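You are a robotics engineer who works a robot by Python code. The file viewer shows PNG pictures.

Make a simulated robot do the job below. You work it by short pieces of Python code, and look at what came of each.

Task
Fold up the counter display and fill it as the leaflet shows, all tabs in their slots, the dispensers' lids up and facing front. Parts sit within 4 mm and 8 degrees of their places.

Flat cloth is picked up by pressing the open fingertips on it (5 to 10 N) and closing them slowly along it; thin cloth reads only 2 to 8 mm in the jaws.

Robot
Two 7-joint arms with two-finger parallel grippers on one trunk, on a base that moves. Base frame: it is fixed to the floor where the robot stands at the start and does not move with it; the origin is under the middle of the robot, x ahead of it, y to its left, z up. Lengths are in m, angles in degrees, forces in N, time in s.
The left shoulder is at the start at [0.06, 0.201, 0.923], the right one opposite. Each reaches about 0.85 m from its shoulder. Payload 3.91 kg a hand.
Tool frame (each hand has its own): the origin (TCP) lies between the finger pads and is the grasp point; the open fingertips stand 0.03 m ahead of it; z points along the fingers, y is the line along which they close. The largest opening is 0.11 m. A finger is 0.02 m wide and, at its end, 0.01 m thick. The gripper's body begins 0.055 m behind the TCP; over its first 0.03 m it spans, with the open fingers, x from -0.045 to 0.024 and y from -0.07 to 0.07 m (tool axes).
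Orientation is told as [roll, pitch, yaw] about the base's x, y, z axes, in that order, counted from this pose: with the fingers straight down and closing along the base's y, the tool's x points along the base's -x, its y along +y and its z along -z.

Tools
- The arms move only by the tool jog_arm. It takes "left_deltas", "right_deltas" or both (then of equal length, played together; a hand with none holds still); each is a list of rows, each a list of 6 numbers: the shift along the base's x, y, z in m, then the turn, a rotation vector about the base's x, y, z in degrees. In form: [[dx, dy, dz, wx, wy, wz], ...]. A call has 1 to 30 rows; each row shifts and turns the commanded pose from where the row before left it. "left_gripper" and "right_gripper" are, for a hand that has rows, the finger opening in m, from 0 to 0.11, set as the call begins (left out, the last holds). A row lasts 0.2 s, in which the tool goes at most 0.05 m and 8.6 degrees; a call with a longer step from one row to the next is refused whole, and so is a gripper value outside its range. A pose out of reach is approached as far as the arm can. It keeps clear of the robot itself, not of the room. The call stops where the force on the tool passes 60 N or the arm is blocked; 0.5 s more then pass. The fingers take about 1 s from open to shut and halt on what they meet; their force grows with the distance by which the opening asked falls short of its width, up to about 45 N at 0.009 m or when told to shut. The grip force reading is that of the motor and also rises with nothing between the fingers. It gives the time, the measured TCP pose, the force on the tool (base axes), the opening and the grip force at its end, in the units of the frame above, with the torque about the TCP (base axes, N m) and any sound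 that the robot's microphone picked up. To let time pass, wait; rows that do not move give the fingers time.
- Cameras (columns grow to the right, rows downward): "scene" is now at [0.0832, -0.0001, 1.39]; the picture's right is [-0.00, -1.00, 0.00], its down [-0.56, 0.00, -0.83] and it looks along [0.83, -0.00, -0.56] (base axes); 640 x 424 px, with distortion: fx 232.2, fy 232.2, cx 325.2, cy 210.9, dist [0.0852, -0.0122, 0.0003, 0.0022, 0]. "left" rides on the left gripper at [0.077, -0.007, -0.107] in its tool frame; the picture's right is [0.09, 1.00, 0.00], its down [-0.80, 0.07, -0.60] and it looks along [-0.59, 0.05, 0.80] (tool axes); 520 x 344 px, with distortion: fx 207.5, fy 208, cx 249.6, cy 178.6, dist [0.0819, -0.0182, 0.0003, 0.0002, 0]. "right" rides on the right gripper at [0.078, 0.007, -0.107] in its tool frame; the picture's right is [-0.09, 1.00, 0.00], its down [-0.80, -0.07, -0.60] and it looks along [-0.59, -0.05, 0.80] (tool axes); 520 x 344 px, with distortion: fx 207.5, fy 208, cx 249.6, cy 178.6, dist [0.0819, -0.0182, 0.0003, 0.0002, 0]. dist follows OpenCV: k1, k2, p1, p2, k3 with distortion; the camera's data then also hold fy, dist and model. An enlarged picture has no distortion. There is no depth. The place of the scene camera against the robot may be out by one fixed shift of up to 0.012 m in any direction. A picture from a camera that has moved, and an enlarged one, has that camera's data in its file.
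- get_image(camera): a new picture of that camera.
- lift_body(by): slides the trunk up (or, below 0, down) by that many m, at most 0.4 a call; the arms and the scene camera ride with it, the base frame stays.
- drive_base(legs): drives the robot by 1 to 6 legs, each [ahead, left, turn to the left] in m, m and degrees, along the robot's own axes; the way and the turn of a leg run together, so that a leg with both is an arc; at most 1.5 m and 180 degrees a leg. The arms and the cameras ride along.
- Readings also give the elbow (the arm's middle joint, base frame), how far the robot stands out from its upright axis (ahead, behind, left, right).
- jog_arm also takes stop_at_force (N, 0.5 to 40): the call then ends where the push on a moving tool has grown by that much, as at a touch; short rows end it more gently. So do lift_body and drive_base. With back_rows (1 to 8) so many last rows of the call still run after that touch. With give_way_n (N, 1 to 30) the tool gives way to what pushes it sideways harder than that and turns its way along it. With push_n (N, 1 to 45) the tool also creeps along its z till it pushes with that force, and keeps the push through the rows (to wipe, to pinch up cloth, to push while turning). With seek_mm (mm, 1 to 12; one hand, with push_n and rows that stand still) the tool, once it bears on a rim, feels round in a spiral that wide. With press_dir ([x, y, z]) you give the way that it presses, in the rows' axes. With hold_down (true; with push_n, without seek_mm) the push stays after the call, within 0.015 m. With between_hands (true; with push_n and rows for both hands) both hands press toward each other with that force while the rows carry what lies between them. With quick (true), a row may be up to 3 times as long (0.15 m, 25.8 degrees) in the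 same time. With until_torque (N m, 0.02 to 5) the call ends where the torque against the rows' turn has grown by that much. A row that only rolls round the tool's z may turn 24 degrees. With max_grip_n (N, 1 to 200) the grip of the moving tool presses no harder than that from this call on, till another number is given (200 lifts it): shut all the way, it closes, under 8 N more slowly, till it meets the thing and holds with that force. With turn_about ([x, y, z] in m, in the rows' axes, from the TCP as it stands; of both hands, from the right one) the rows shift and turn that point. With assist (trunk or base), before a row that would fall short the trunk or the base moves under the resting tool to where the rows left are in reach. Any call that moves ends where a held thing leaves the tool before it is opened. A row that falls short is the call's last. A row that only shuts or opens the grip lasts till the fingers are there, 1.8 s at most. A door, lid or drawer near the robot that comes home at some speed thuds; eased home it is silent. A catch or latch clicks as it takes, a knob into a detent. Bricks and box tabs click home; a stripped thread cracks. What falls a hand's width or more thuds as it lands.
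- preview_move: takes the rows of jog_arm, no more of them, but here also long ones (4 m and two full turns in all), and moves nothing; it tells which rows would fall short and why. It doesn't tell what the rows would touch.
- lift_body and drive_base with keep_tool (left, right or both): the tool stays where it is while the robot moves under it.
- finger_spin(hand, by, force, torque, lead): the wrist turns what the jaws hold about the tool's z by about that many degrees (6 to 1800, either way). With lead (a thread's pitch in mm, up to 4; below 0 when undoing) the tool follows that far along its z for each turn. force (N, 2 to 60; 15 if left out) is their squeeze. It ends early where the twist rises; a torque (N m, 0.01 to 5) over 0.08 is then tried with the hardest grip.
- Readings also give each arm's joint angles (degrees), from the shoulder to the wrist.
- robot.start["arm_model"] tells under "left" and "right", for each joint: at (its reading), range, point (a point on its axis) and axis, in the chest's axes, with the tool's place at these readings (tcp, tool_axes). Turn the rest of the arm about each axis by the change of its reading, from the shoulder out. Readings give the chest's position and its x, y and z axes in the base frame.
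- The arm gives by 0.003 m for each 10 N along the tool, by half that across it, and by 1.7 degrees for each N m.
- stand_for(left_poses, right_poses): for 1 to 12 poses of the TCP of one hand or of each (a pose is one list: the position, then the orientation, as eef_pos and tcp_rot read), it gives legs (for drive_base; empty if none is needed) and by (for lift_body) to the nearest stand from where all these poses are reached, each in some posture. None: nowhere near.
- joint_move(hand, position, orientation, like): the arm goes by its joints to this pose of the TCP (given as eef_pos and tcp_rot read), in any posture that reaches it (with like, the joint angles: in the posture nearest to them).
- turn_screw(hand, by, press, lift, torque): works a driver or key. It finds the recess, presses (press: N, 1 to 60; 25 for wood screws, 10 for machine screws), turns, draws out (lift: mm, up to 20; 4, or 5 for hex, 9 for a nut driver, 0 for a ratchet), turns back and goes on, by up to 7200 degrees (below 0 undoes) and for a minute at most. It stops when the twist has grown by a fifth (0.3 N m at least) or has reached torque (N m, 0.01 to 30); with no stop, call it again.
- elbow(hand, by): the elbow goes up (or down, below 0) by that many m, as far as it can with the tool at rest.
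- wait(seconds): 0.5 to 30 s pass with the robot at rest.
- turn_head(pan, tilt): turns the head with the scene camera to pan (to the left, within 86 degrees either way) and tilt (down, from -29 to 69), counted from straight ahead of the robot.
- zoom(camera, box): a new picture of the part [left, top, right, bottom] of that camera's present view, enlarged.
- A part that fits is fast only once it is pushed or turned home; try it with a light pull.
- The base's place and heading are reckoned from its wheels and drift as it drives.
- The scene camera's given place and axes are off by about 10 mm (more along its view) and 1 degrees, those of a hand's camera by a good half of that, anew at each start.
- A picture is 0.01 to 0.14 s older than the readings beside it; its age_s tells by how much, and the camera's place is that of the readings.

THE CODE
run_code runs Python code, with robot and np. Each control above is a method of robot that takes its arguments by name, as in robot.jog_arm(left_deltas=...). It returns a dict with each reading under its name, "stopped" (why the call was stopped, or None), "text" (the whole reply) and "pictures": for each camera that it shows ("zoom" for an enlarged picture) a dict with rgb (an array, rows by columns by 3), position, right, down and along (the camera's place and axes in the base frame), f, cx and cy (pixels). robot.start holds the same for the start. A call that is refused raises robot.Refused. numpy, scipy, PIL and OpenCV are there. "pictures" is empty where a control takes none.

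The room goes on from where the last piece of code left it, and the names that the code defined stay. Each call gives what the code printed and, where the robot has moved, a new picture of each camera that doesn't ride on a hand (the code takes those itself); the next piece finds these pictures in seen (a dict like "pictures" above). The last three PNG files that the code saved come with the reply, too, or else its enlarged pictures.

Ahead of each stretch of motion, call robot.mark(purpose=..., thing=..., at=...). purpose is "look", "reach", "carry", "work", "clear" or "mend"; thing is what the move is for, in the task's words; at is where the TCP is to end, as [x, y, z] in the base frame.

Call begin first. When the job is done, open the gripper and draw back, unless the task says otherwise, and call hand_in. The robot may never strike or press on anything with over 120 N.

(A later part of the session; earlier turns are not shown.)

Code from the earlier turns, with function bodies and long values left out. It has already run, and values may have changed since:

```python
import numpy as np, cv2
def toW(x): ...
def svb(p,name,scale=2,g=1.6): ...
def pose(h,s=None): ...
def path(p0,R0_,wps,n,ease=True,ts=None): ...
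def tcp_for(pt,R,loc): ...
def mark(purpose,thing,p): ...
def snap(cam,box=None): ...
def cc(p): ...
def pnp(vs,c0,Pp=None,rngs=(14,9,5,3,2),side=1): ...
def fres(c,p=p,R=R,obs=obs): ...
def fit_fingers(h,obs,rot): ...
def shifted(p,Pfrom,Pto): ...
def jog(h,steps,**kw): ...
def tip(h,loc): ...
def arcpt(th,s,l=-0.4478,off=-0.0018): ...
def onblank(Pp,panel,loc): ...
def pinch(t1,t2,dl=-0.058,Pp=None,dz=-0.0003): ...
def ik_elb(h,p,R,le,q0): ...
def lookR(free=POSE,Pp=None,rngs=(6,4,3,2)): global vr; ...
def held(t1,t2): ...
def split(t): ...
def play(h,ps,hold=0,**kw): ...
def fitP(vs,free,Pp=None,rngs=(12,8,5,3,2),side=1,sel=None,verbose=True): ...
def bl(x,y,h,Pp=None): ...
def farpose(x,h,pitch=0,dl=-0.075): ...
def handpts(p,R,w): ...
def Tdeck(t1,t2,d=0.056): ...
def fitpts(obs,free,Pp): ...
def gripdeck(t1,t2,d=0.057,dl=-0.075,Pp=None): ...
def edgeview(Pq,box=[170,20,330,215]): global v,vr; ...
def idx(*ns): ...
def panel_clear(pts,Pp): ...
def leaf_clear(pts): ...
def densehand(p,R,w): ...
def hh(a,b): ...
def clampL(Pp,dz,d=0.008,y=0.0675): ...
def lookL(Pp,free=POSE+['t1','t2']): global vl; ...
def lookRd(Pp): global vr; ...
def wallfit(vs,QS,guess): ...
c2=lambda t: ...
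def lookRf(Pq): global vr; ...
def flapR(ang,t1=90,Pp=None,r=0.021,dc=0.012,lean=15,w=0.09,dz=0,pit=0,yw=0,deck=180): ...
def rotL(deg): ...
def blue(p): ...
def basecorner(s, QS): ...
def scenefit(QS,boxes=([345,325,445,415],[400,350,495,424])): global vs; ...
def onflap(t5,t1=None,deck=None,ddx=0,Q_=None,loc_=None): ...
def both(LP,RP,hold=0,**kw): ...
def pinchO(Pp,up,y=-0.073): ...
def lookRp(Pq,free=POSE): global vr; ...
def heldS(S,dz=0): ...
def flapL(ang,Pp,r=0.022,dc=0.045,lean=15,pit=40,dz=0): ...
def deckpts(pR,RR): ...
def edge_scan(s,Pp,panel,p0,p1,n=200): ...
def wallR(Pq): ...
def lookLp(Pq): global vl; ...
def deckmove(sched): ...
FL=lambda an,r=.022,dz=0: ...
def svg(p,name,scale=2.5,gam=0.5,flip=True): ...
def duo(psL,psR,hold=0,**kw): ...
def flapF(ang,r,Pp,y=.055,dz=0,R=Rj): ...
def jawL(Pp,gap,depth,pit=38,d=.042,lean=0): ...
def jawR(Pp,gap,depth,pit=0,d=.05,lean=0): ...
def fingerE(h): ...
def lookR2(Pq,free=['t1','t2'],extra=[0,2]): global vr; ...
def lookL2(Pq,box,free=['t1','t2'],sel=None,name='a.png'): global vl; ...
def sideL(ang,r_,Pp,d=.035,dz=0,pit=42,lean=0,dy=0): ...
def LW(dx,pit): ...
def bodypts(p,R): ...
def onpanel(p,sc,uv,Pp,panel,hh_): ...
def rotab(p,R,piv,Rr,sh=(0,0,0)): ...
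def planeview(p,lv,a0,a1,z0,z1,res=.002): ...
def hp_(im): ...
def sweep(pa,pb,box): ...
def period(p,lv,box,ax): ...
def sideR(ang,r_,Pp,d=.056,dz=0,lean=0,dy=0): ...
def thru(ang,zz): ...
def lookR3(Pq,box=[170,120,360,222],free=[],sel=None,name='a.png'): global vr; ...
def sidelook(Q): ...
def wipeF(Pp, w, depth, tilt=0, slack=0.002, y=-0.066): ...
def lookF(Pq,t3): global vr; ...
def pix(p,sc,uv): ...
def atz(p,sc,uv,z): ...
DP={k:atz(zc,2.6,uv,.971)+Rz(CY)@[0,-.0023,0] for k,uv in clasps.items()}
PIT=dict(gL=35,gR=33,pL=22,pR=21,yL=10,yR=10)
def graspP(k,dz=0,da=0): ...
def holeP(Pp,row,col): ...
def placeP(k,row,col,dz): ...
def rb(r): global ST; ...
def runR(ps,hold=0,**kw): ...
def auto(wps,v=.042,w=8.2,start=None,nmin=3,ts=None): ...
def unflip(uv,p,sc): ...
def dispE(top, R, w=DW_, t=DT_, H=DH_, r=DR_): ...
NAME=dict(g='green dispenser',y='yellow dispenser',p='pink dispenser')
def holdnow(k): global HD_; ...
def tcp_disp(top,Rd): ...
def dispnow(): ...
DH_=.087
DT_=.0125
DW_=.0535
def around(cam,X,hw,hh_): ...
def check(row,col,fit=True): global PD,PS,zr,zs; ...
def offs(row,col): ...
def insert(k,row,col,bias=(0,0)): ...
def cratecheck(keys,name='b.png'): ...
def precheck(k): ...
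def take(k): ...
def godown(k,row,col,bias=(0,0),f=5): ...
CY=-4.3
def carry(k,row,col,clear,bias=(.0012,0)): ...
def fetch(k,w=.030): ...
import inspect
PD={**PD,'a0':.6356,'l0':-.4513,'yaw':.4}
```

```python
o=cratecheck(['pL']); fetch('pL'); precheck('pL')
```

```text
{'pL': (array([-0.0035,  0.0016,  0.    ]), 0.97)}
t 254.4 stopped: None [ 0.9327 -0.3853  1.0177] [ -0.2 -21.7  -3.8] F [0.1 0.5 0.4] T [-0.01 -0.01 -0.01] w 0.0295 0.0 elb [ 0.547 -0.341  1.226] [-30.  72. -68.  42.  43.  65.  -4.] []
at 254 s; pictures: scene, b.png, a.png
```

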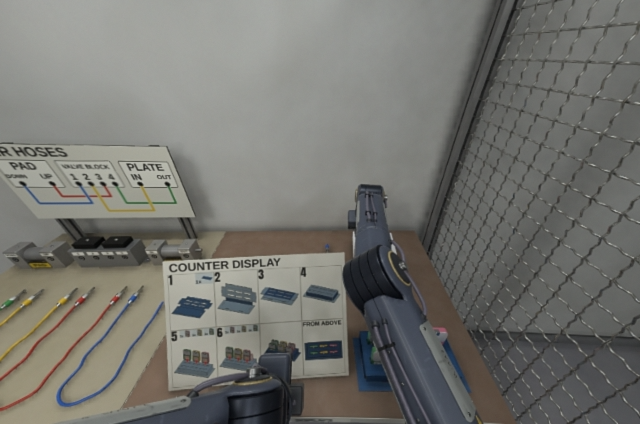

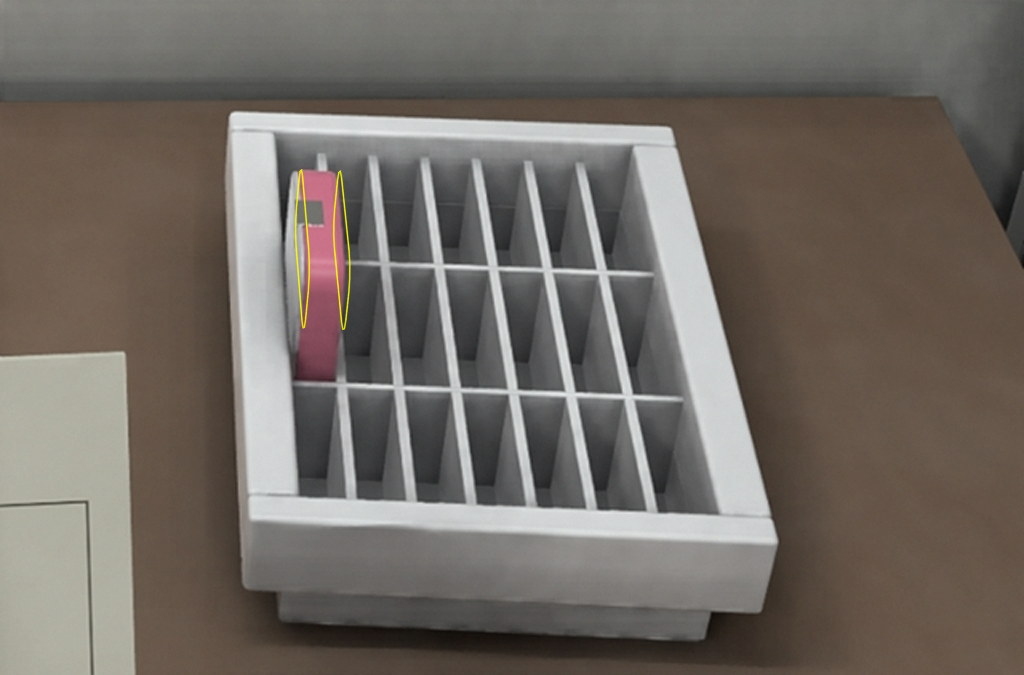

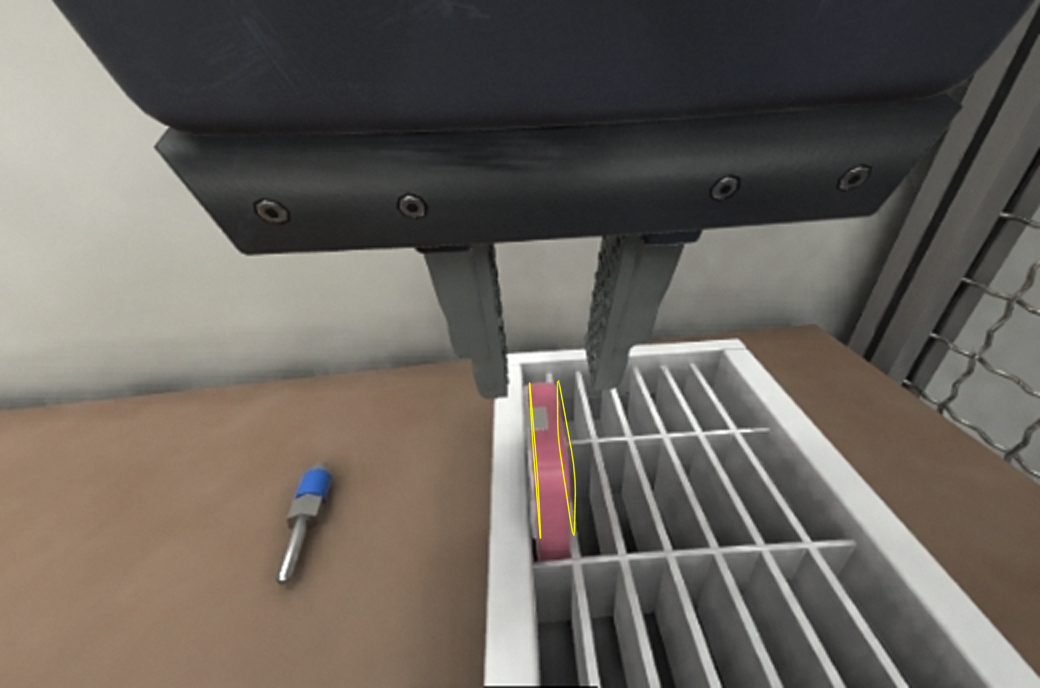

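```python
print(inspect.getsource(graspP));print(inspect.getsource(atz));print(PIT,CY,DW_,DT_,DH_)
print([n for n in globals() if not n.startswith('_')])
rr=snap('right')
z=snap('right',[215,20,305,190]);svb(z,'a.png',2)
```

```text
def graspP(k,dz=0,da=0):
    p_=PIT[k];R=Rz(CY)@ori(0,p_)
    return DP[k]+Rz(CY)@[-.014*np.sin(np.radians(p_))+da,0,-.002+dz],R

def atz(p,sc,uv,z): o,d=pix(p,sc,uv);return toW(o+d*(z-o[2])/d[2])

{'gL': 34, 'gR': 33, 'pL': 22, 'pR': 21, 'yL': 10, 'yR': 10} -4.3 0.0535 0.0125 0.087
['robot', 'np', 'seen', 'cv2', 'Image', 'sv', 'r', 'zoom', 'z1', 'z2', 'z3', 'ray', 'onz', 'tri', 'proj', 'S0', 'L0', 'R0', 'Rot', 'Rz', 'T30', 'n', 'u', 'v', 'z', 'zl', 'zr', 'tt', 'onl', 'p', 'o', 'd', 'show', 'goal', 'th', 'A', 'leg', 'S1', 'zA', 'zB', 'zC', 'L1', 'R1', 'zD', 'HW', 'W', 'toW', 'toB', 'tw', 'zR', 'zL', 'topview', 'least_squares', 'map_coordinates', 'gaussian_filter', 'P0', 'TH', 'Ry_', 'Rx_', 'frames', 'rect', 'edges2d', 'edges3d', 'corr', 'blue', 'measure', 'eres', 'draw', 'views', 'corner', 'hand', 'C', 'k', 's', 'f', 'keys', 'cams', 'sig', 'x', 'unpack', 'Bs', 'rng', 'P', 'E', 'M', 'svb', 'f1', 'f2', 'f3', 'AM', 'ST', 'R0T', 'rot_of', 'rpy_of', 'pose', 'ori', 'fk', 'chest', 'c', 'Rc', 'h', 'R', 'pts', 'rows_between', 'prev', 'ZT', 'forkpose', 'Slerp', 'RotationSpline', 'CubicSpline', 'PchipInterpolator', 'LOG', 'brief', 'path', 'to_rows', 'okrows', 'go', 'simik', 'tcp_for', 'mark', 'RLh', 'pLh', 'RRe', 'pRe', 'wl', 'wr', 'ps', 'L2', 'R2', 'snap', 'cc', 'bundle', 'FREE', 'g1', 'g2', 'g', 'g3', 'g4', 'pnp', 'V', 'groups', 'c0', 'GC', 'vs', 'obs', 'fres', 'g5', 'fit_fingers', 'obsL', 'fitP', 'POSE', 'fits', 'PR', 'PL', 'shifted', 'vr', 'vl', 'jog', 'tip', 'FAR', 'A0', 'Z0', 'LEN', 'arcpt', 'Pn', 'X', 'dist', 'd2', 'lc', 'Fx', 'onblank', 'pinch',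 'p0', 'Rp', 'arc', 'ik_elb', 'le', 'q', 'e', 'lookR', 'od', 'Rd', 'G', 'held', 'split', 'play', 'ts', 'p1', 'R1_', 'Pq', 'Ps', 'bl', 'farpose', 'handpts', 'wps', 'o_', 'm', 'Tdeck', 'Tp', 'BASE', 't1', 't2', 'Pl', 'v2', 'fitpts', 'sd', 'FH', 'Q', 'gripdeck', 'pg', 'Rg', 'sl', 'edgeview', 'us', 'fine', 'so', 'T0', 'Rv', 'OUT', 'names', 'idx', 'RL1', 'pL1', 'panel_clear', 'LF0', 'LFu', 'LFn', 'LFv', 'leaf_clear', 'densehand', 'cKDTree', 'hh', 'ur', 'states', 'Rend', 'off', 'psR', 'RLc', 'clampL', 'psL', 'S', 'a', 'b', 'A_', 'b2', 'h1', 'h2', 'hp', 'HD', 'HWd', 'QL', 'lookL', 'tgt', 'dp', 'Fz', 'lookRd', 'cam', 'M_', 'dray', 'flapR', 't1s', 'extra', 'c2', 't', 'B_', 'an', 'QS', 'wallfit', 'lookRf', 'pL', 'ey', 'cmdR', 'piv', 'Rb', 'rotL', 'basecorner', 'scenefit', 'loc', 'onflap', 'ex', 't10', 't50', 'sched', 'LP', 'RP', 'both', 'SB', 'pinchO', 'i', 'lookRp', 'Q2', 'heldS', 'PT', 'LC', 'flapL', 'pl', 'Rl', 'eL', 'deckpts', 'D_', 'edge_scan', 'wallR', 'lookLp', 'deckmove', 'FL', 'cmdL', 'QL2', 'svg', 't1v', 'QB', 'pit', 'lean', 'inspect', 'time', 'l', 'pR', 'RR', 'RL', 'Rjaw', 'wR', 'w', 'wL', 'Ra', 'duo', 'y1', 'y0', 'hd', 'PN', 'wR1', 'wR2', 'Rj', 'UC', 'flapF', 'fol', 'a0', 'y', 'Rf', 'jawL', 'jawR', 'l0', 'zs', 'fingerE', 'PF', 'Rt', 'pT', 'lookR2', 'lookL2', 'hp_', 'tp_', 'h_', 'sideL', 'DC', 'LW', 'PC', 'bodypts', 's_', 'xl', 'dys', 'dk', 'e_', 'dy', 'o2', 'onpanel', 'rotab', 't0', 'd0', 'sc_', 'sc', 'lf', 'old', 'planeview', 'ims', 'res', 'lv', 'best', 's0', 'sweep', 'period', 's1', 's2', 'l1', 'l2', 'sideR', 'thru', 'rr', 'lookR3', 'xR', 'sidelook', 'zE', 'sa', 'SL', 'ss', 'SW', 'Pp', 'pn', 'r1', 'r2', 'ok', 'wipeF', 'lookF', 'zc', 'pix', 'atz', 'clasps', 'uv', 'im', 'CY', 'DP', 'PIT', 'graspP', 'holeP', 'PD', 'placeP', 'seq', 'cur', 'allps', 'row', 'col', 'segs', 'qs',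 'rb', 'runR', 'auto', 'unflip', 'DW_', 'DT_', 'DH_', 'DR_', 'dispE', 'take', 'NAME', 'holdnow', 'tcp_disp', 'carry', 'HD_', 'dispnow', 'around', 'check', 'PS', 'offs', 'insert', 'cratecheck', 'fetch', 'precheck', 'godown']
at 254 s; pictures: a.png
```

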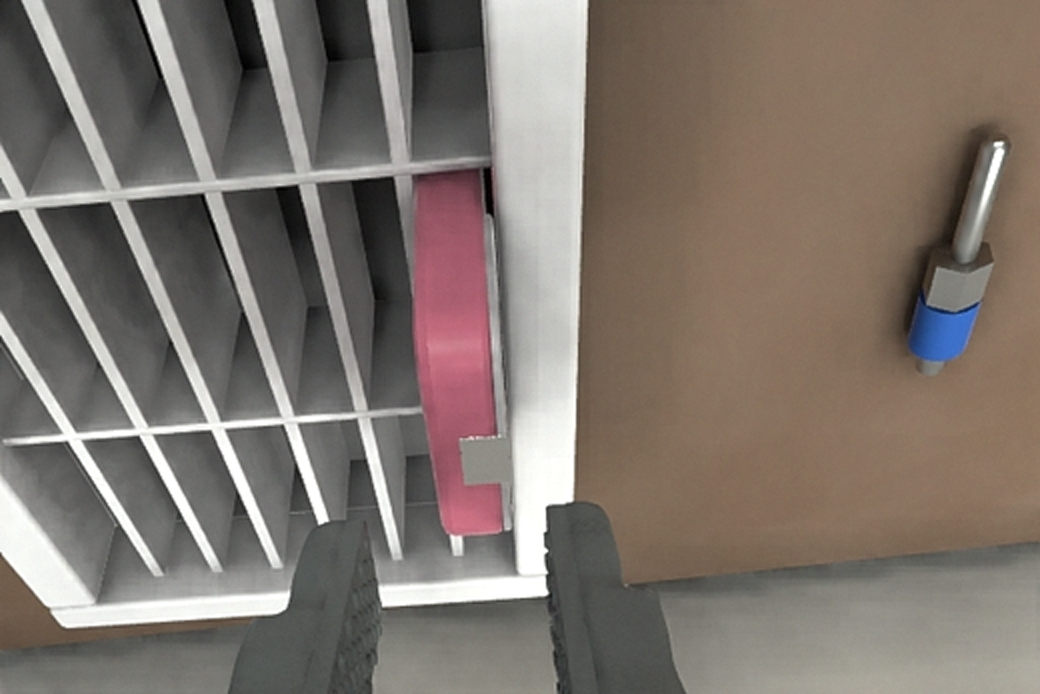

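```python
zz=snap('scene',[345,222,410,280])
def tri2(a,b):
    (o1,d1),(o2,d2)=a,b
    t=np.linalg.lstsq(np.c_[d1,-d2],o2-o1,rcond=None)[0]
    return toW((o1+d1*t[0]+o2+d2*t[1])/2).round(4), round(float(np.linalg.norm(o1+d1*t[0]-o2-d2*t[1])),4)
for uh,us_ in [((516,575),(274,132)),((63,628),(671,127)),((94,604),(634,147)),((404,168),(340,386)),((362,415),(332,262)),((462,484),(322,201))]:
    print(tri2(pix(z,2,uh),pix(zz,1.6,us_)))
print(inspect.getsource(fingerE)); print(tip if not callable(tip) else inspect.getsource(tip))
```

```text
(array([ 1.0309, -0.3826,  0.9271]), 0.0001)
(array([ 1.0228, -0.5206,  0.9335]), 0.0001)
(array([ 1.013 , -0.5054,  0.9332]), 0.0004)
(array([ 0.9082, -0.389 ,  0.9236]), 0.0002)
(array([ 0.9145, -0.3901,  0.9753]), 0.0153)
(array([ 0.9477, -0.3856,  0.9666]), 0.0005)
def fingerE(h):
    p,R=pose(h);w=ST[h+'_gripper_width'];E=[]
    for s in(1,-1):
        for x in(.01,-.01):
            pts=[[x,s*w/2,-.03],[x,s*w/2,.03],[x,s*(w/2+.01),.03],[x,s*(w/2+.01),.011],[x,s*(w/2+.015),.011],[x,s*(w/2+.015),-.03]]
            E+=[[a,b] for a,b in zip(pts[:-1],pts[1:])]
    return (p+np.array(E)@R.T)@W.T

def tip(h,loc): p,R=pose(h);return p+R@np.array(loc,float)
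at 254 s; pictures: 717_zoom.png
```

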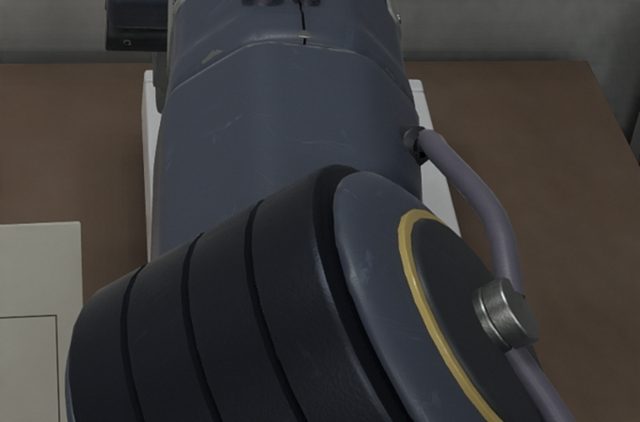

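```python
DP['pL']=DP['pL']+[-.001,.0008,0]
g=graspP('pL',.003);g=(g[0]+[0,.0005,0],g[1])
mark('reach',NAME['p'],g[0])
r=runR(auto([(g[0]+[0,0,.025],g[1]),g],nmin=4))
assert r['stopped'] is None and np.linalg.norm(r['right_force'])<3
r=robot.jog_arm(right_deltas=[[0.]*6],right_gripper=.009);rb(r)
assert .012<r['right_gripper_width']<.016 and np.linalg.norm(r['right_force'])<4
carry('pL',1,-1,.009,(.0005,0)); check(1,-1)
```

```text
t 255.7 stopped: None [ 0.9295 -0.3823  0.9701] [ -0.1 -22.   -4.3] F [ 0.   0.2 -0.5] T [ 0.01 -0.01  0.01] w 0.0295 0.0 elb [ 0.548 -0.325  1.213] [-31.  75. -67.  48.  46.  58.  -6.] []
t 256.4 stopped: None [ 0.9295 -0.3829  0.9702] [ -0.1 -22.   -4.3] F [ 0.1  0.  -0.5] T [-0.01 -0.03  0.02] w 0.0138 20.3 elb [ 0.546 -0.323  1.211] [-31.  75. -67.  47.  46.  58.  -6.] []
t 262.5 stopped: None [ 0.5643 -0.5267  1.0114] [  0.2 -22.3  90.1] F [ 0.3 -1.  -1.2] T [0. 0. 0.] w 0.0137 21.8 elb [ 0.339 -0.508  1.398] [ -37.   16.  -65.  113.   18.   62. -126.] []
{'a0': 0.6351, 'l0': -0.4505, 'yaw': 0.3643} 0.27 100
{'a0': 0.6341, 'l0': -0.4511, 'yaw': 0.378} 0.18 156
bottom-hole [ 0.0001 -0.0009  0.0108] tilt [ 0.3  0.2 -0.2]
at 263 s; pictures: scene, a.png, c.png
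```

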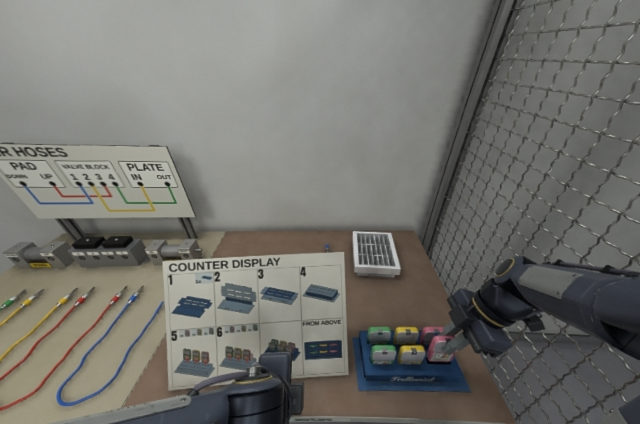

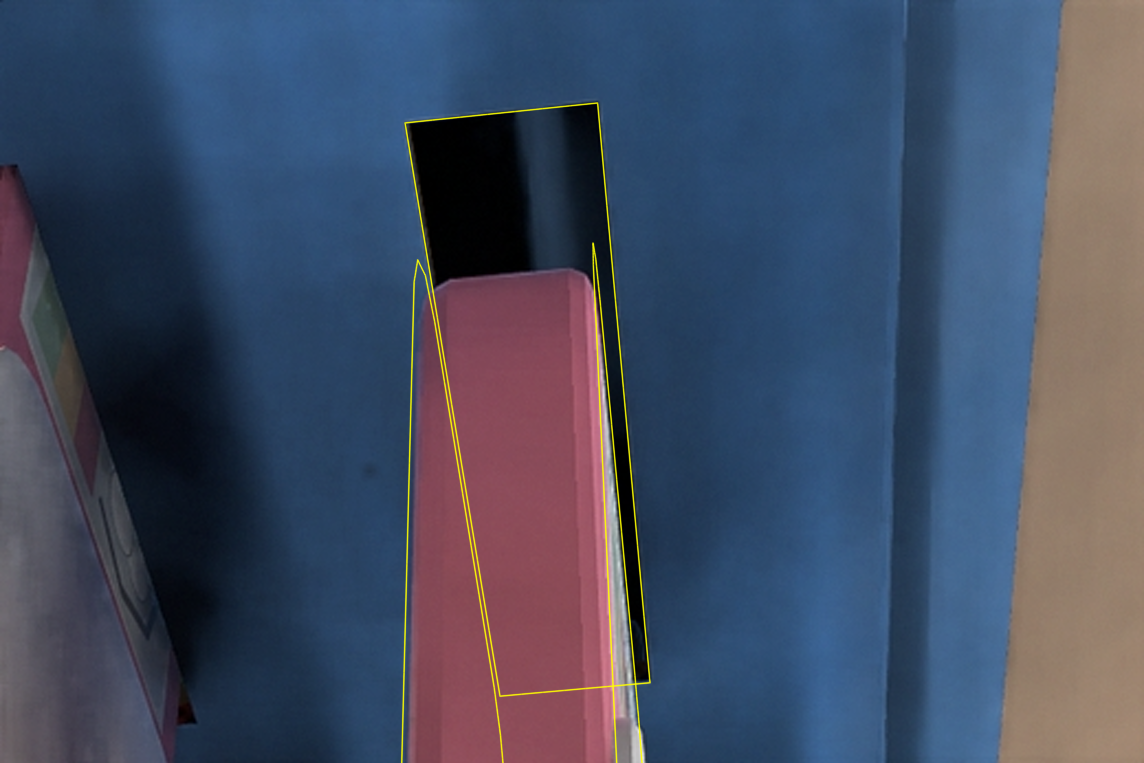

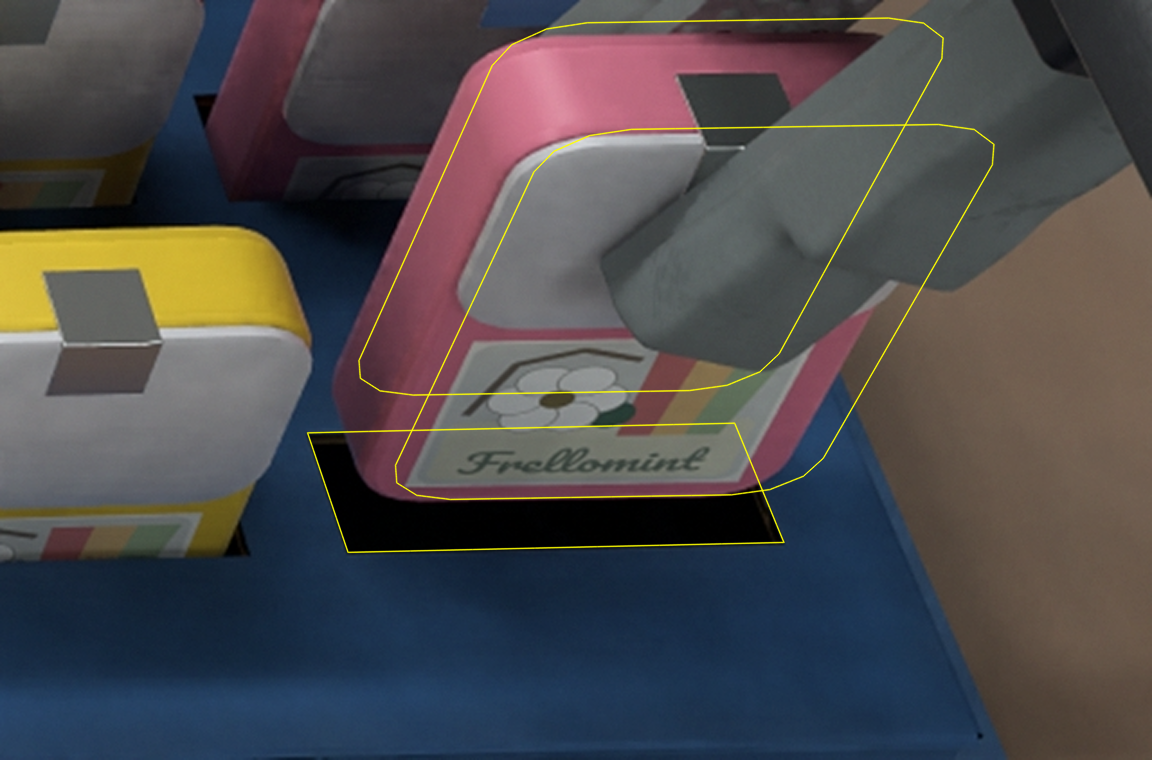

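```python
godown('pL',1,-1,(.0002,.002),f=4); check(1,-1,fit=False)
```

```text
t 263.8 stopped: stopped in row 3 (right hand): the force on the tool changed by as much as was asked; the commanded pose now lies on the row's line, as far along as the tool got [ 0.5657 -0.5274  1.0018] [  0.2 -22.2  90.2] F [-1.  -0.5 -0.6] T [0.01 0.   0.  ] w 0.0137 22.7 elb [ 0.35  -0.507  1.395] [ -35.   17.  -64.  114.   20.   61. -128.] []
off [ 0.0014 -0.0017  0.0012]
bottom-hole [ 0.0014 -0.0017  0.0012] tilt [ 0.2  0.2 -0.1]
at 264 s; pictures: scene, a.png, c.png
```

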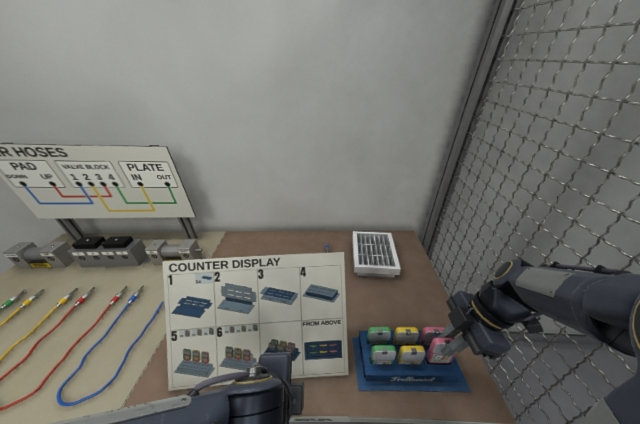

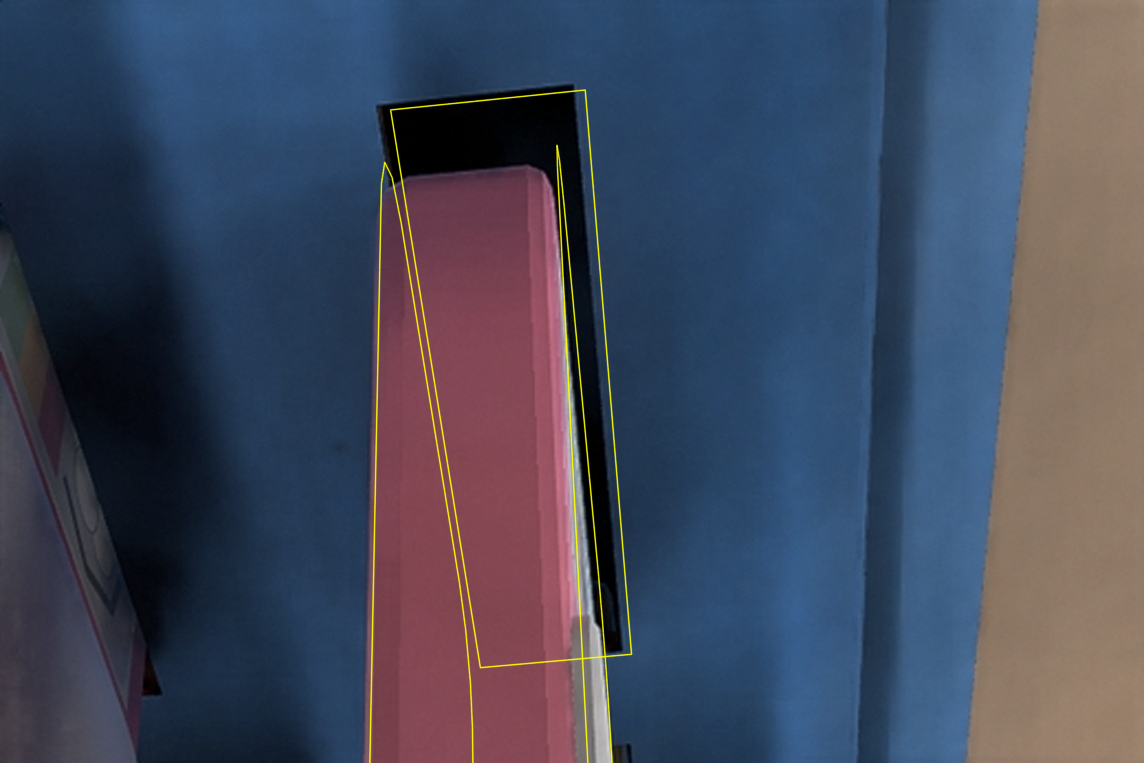

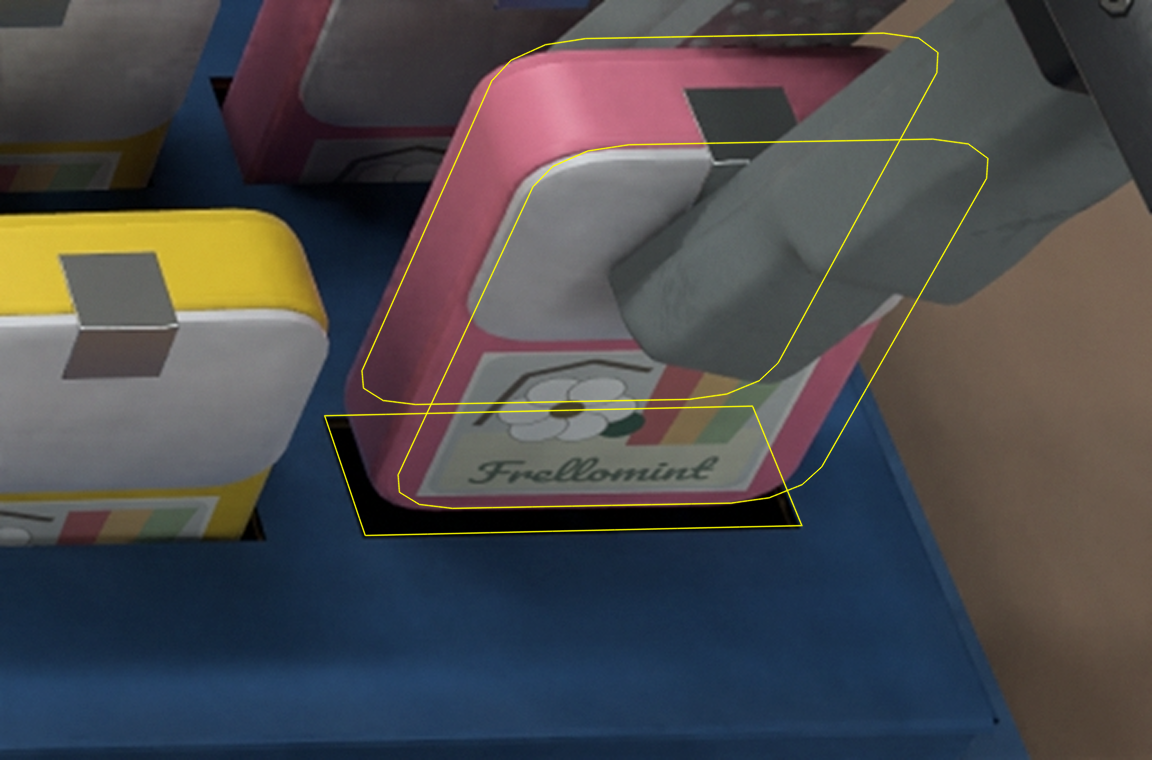

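```python
godown('pL',1,-1,(-.0001,.002),f=5); check(1,-1,fit=False)
```

```text
t 264.9 stopped: stopped in row 3 (right hand): the force on the tool changed by as much as was asked; the commanded pose now lies on the row's line, as far along as the tool got [ 0.565  -0.5275  1.0021] [  0.1 -22.3  90.1] F [ 0.4  0.5 -0.5] T [-0.04  0.    0.  ] w 0.0137 22.0 elb [ 0.349 -0.509  1.394] [ -35.   17.  -64.  114.   20.   61. -128.] []
off [ 0.0009 -0.0017  0.0015]
bottom-hole [ 0.0009 -0.0017  0.0015] tilt [ 0.3  0.1 -0.2]
at 265 s; pictures: scene, a.png, c.png
```

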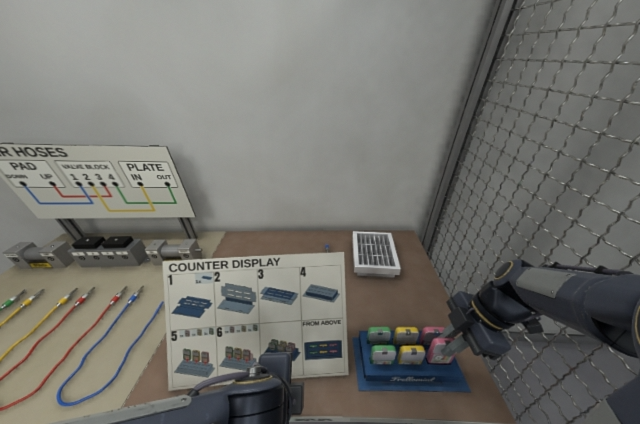

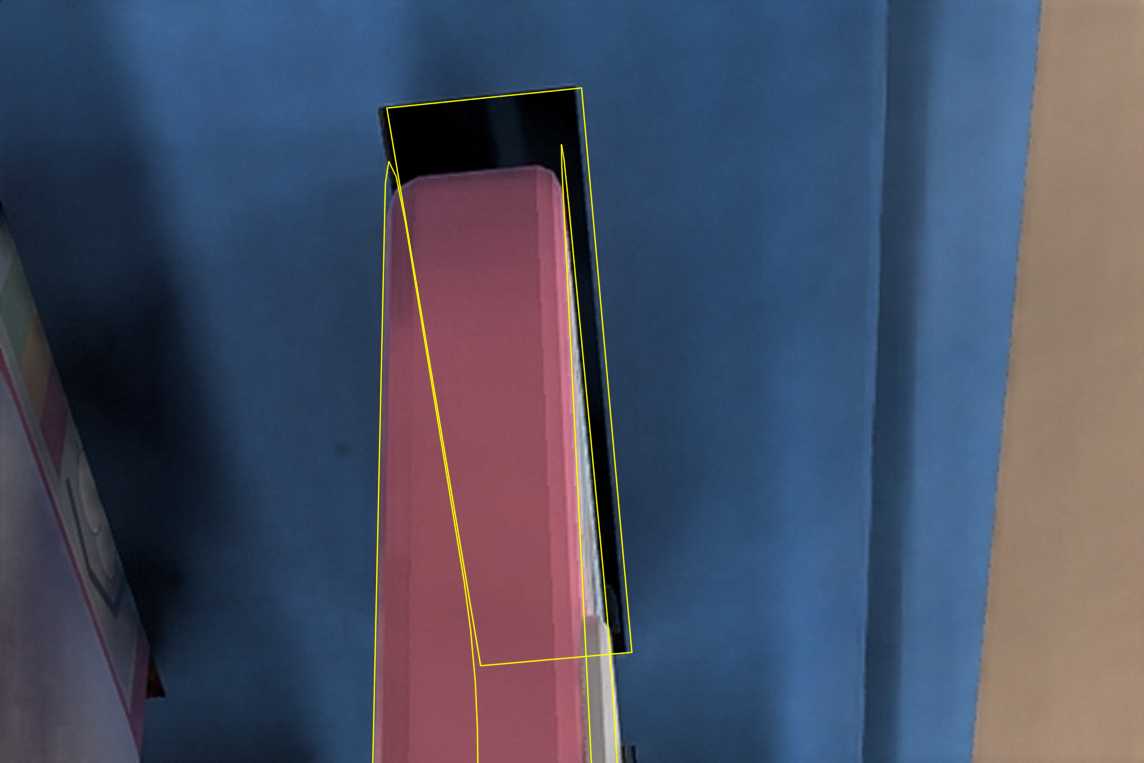

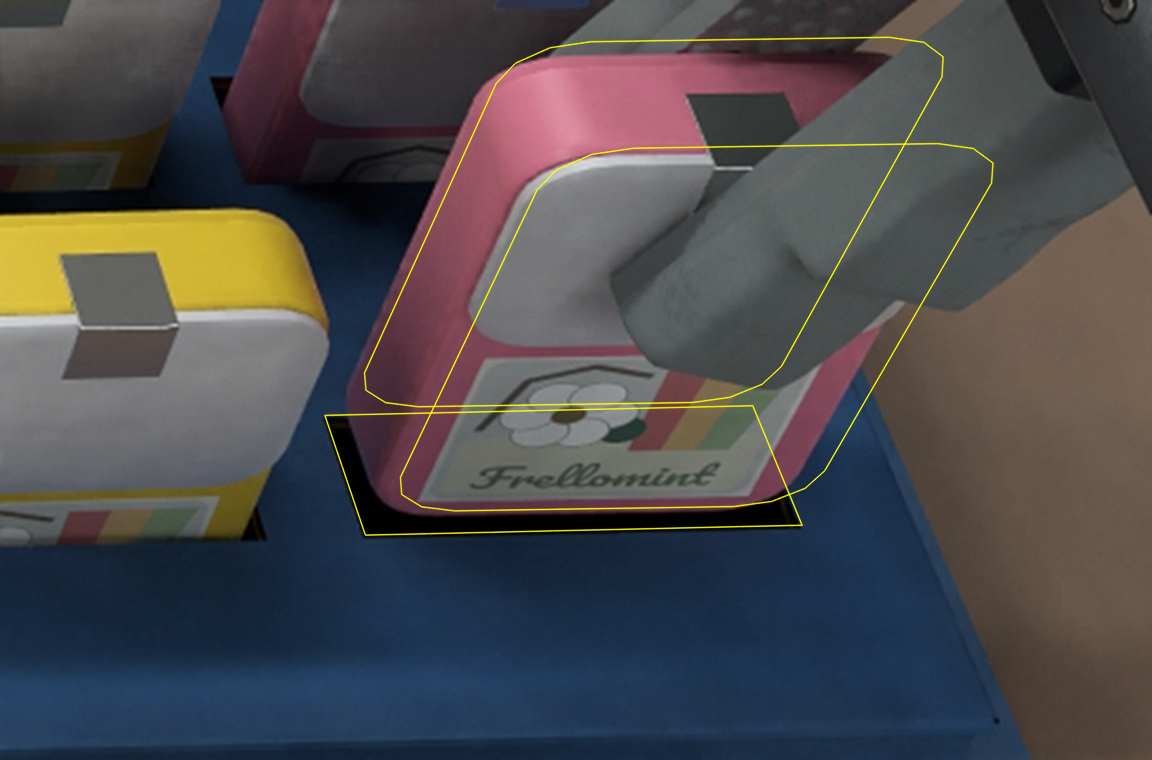

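```python
p,R=pose('right');p1=p+[-.0019,-.0002,.0005]
mark('carry',NAME['p'],p1-[0,0,.033])
r=runR([(p,R),(p1,R),(p1-[0,0,.001],R)]+path(p1-[0,0,.001],R,[(p1-[0,0,.036],R)],8,ease=False)[1:],stop_at_force=5);print('off',offs(1,-1).round(4))
check(1,-1,fit=False)
```

```text
t 266.2 stopped: stopped in row 4 (right hand): the force on the tool changed by as much as was asked; the commanded pose now lies on the row's line, as far along as the tool got [ 0.5637 -0.5272  1.0015] [  0.1 -22.3  90.1] F [-0.5  0.9 -0.3] T [0.04 0.02 0.01] w 0.0137 21.8 elb [ 0.35  -0.51   1.395] [ -35.   17.  -63.  114.   19.   61. -128.] []
off [-0.0004 -0.0014  0.0009]
bottom-hole [-0.0004 -0.0014  0.0009] tilt [ 0.3  0.1 -0.2]
at 266 s; pictures: scene, a.png, c.png
```

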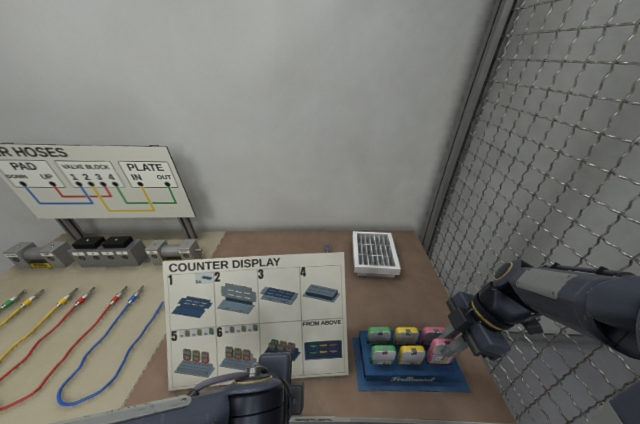

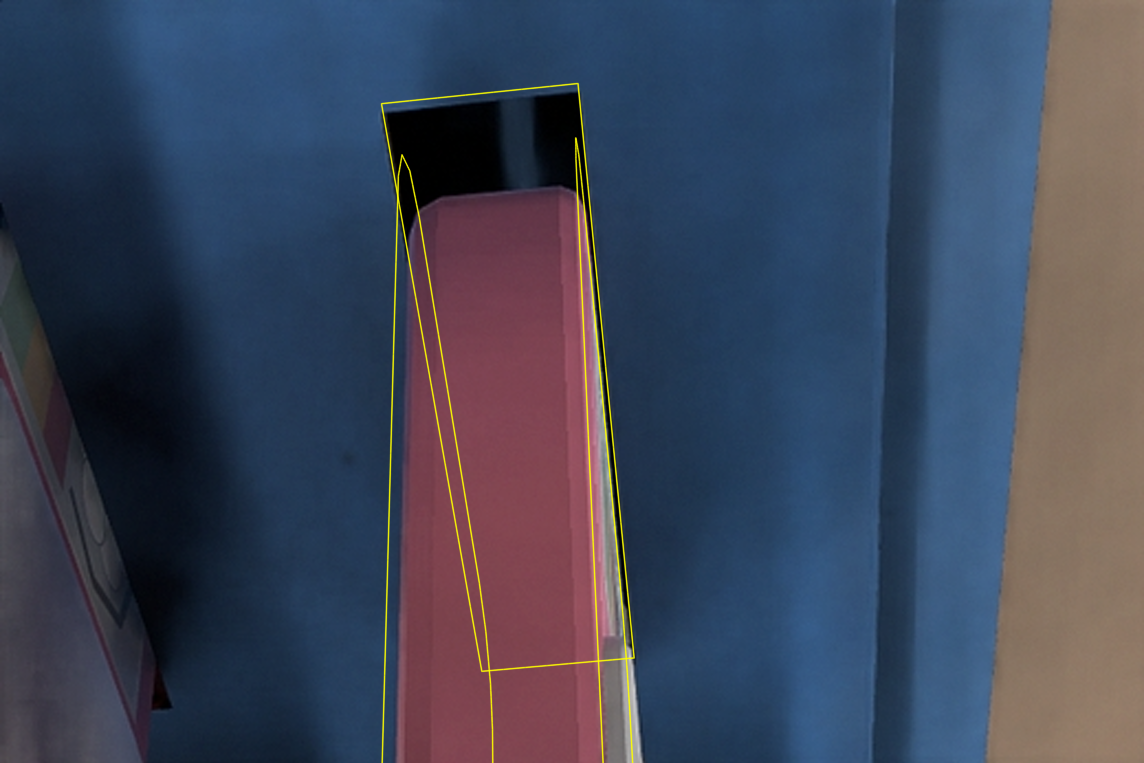

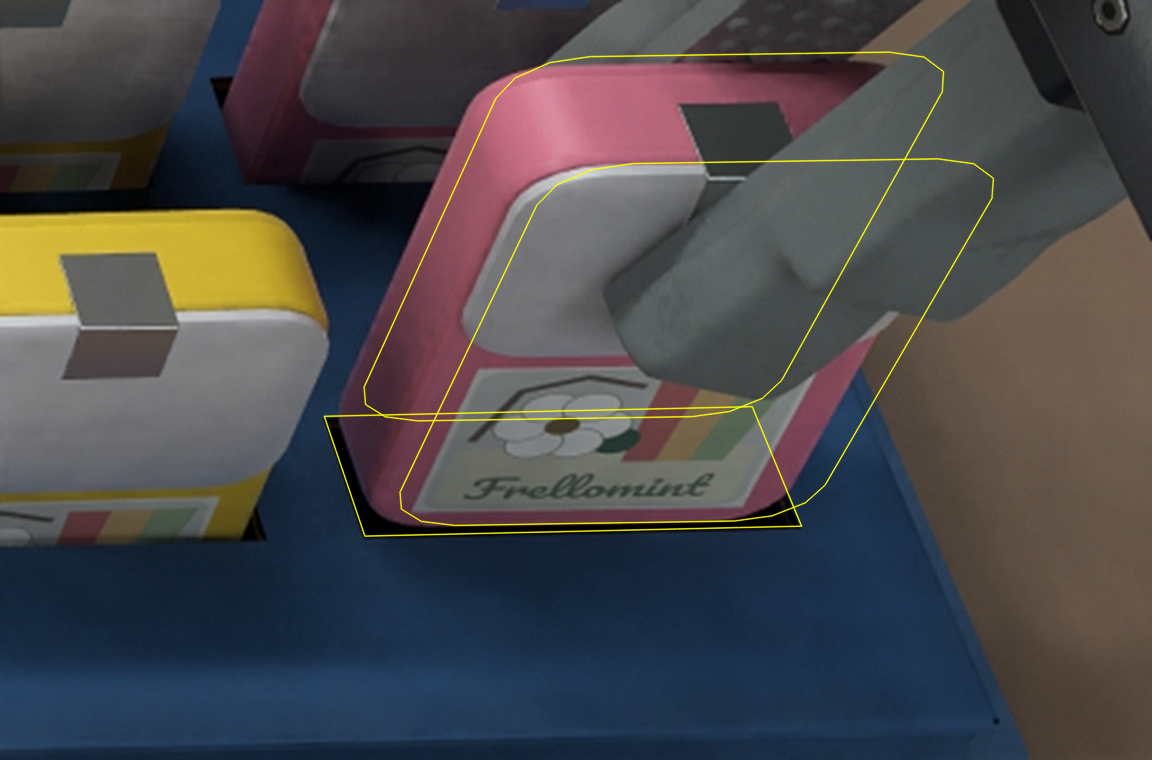

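```python
x=holeP(PD,1,-1)
zs=around('scene',x+[0,0,.004],18,12);svg(zs,'a.png',2,.6) if 'svg' in globals() else None
zr=around('right',x+[0,-.005,0],45,30);svg(zr,'b.png',2.2,.6)
zl=snap('left');svb(zl,'c.png',2)
```

```text
at 266 s; pictures: a.png, b.png, c.png
```

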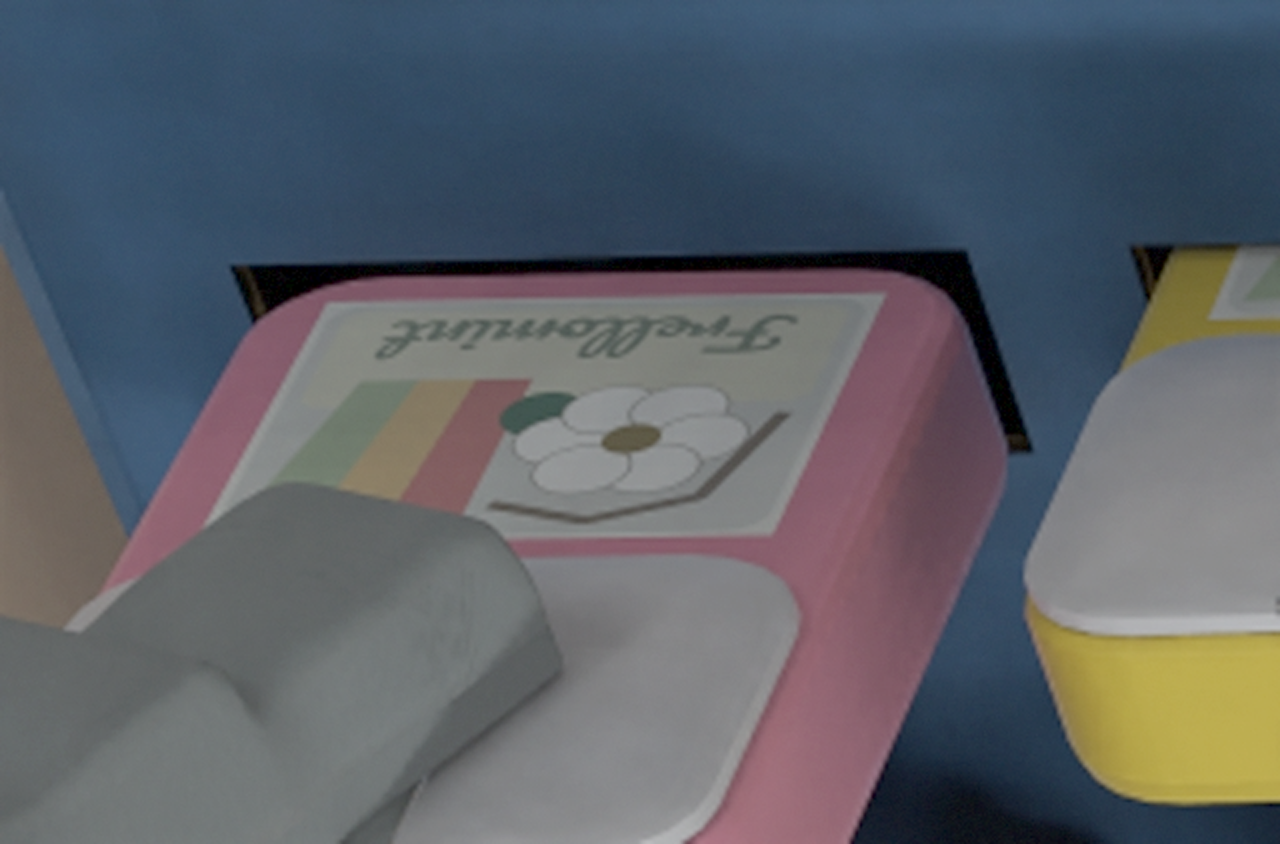

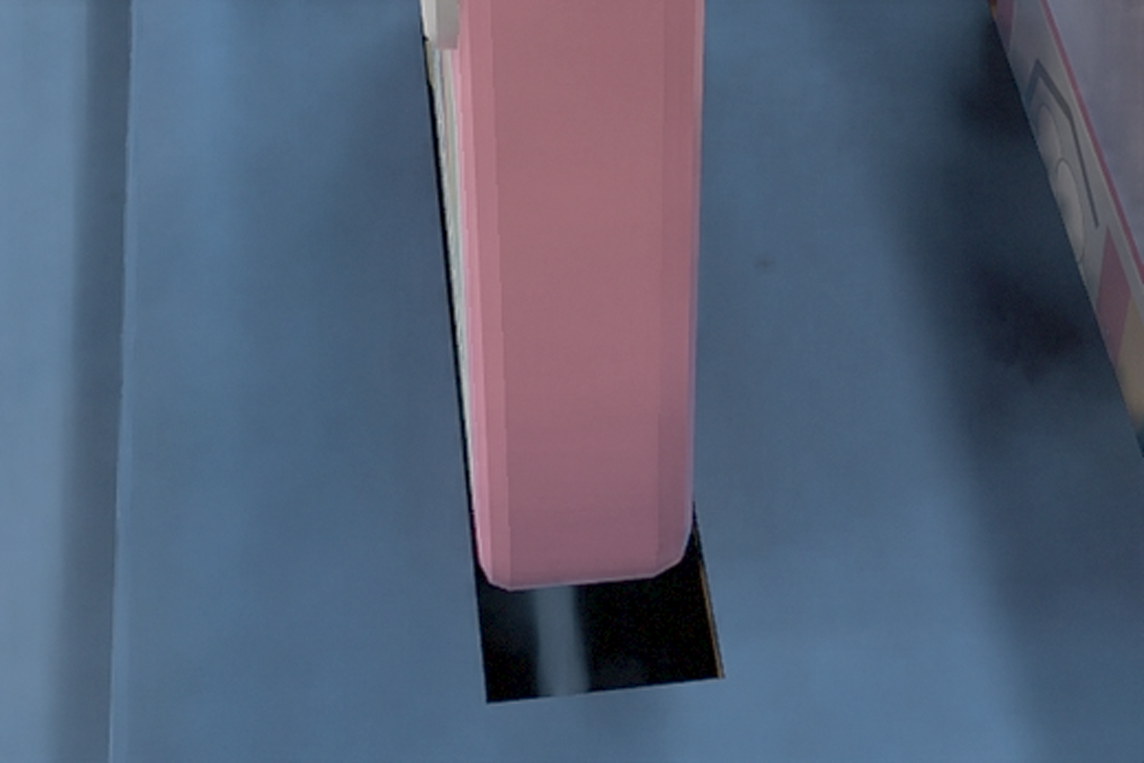

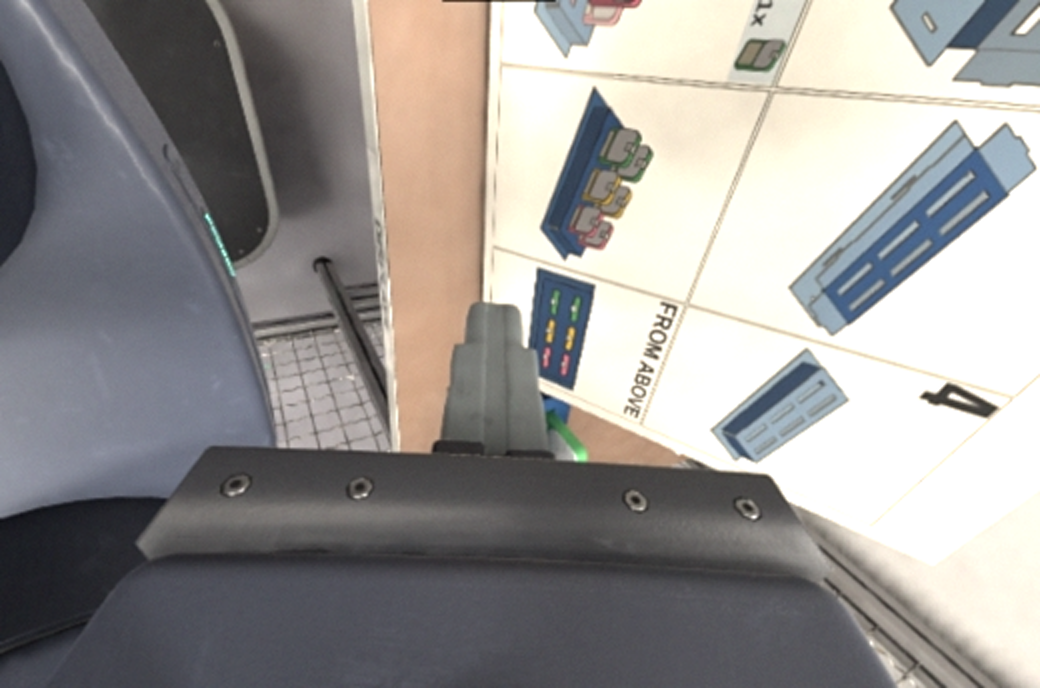

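```python
p,R=pose('right');p1=p+[-.0002,-.0016,.0005]
mark('carry',NAME['p'],p1-[0,0,.033])
r=runR([(p,R),(p1,R),(p1-[0,0,.0005],R)]+path(p1-[0,0,.0005],R,[(p1-[0,0,.036],R)],8,ease=False)[1:],stop_at_force=5);print('off',offs(1,-1).round(4))
check(1,-1,fit=False)
```

```text
t 268.9 stopped: stopped in row 10 (right hand): the force on the tool changed by as much as was asked; the commanded pose now lies on the row's line, as far along as the tool got [ 0.5628 -0.53    0.9694] [  0.1 -22.3  90.1] F [-0.1 -0.2 -0.5] T [0.03 0.01 0.01] w 0.0137 22.2 elb [ 0.377 -0.505  1.387] [ -28.   21.  -59.  116.   24.   57. -134.] []
off [-0.0013 -0.0041 -0.0312]
bottom-hole [-0.0013 -0.0041 -0.0312] tilt [ 0.3  0.1 -0.2]
at 269 s; pictures: scene, a.png, c.png
```

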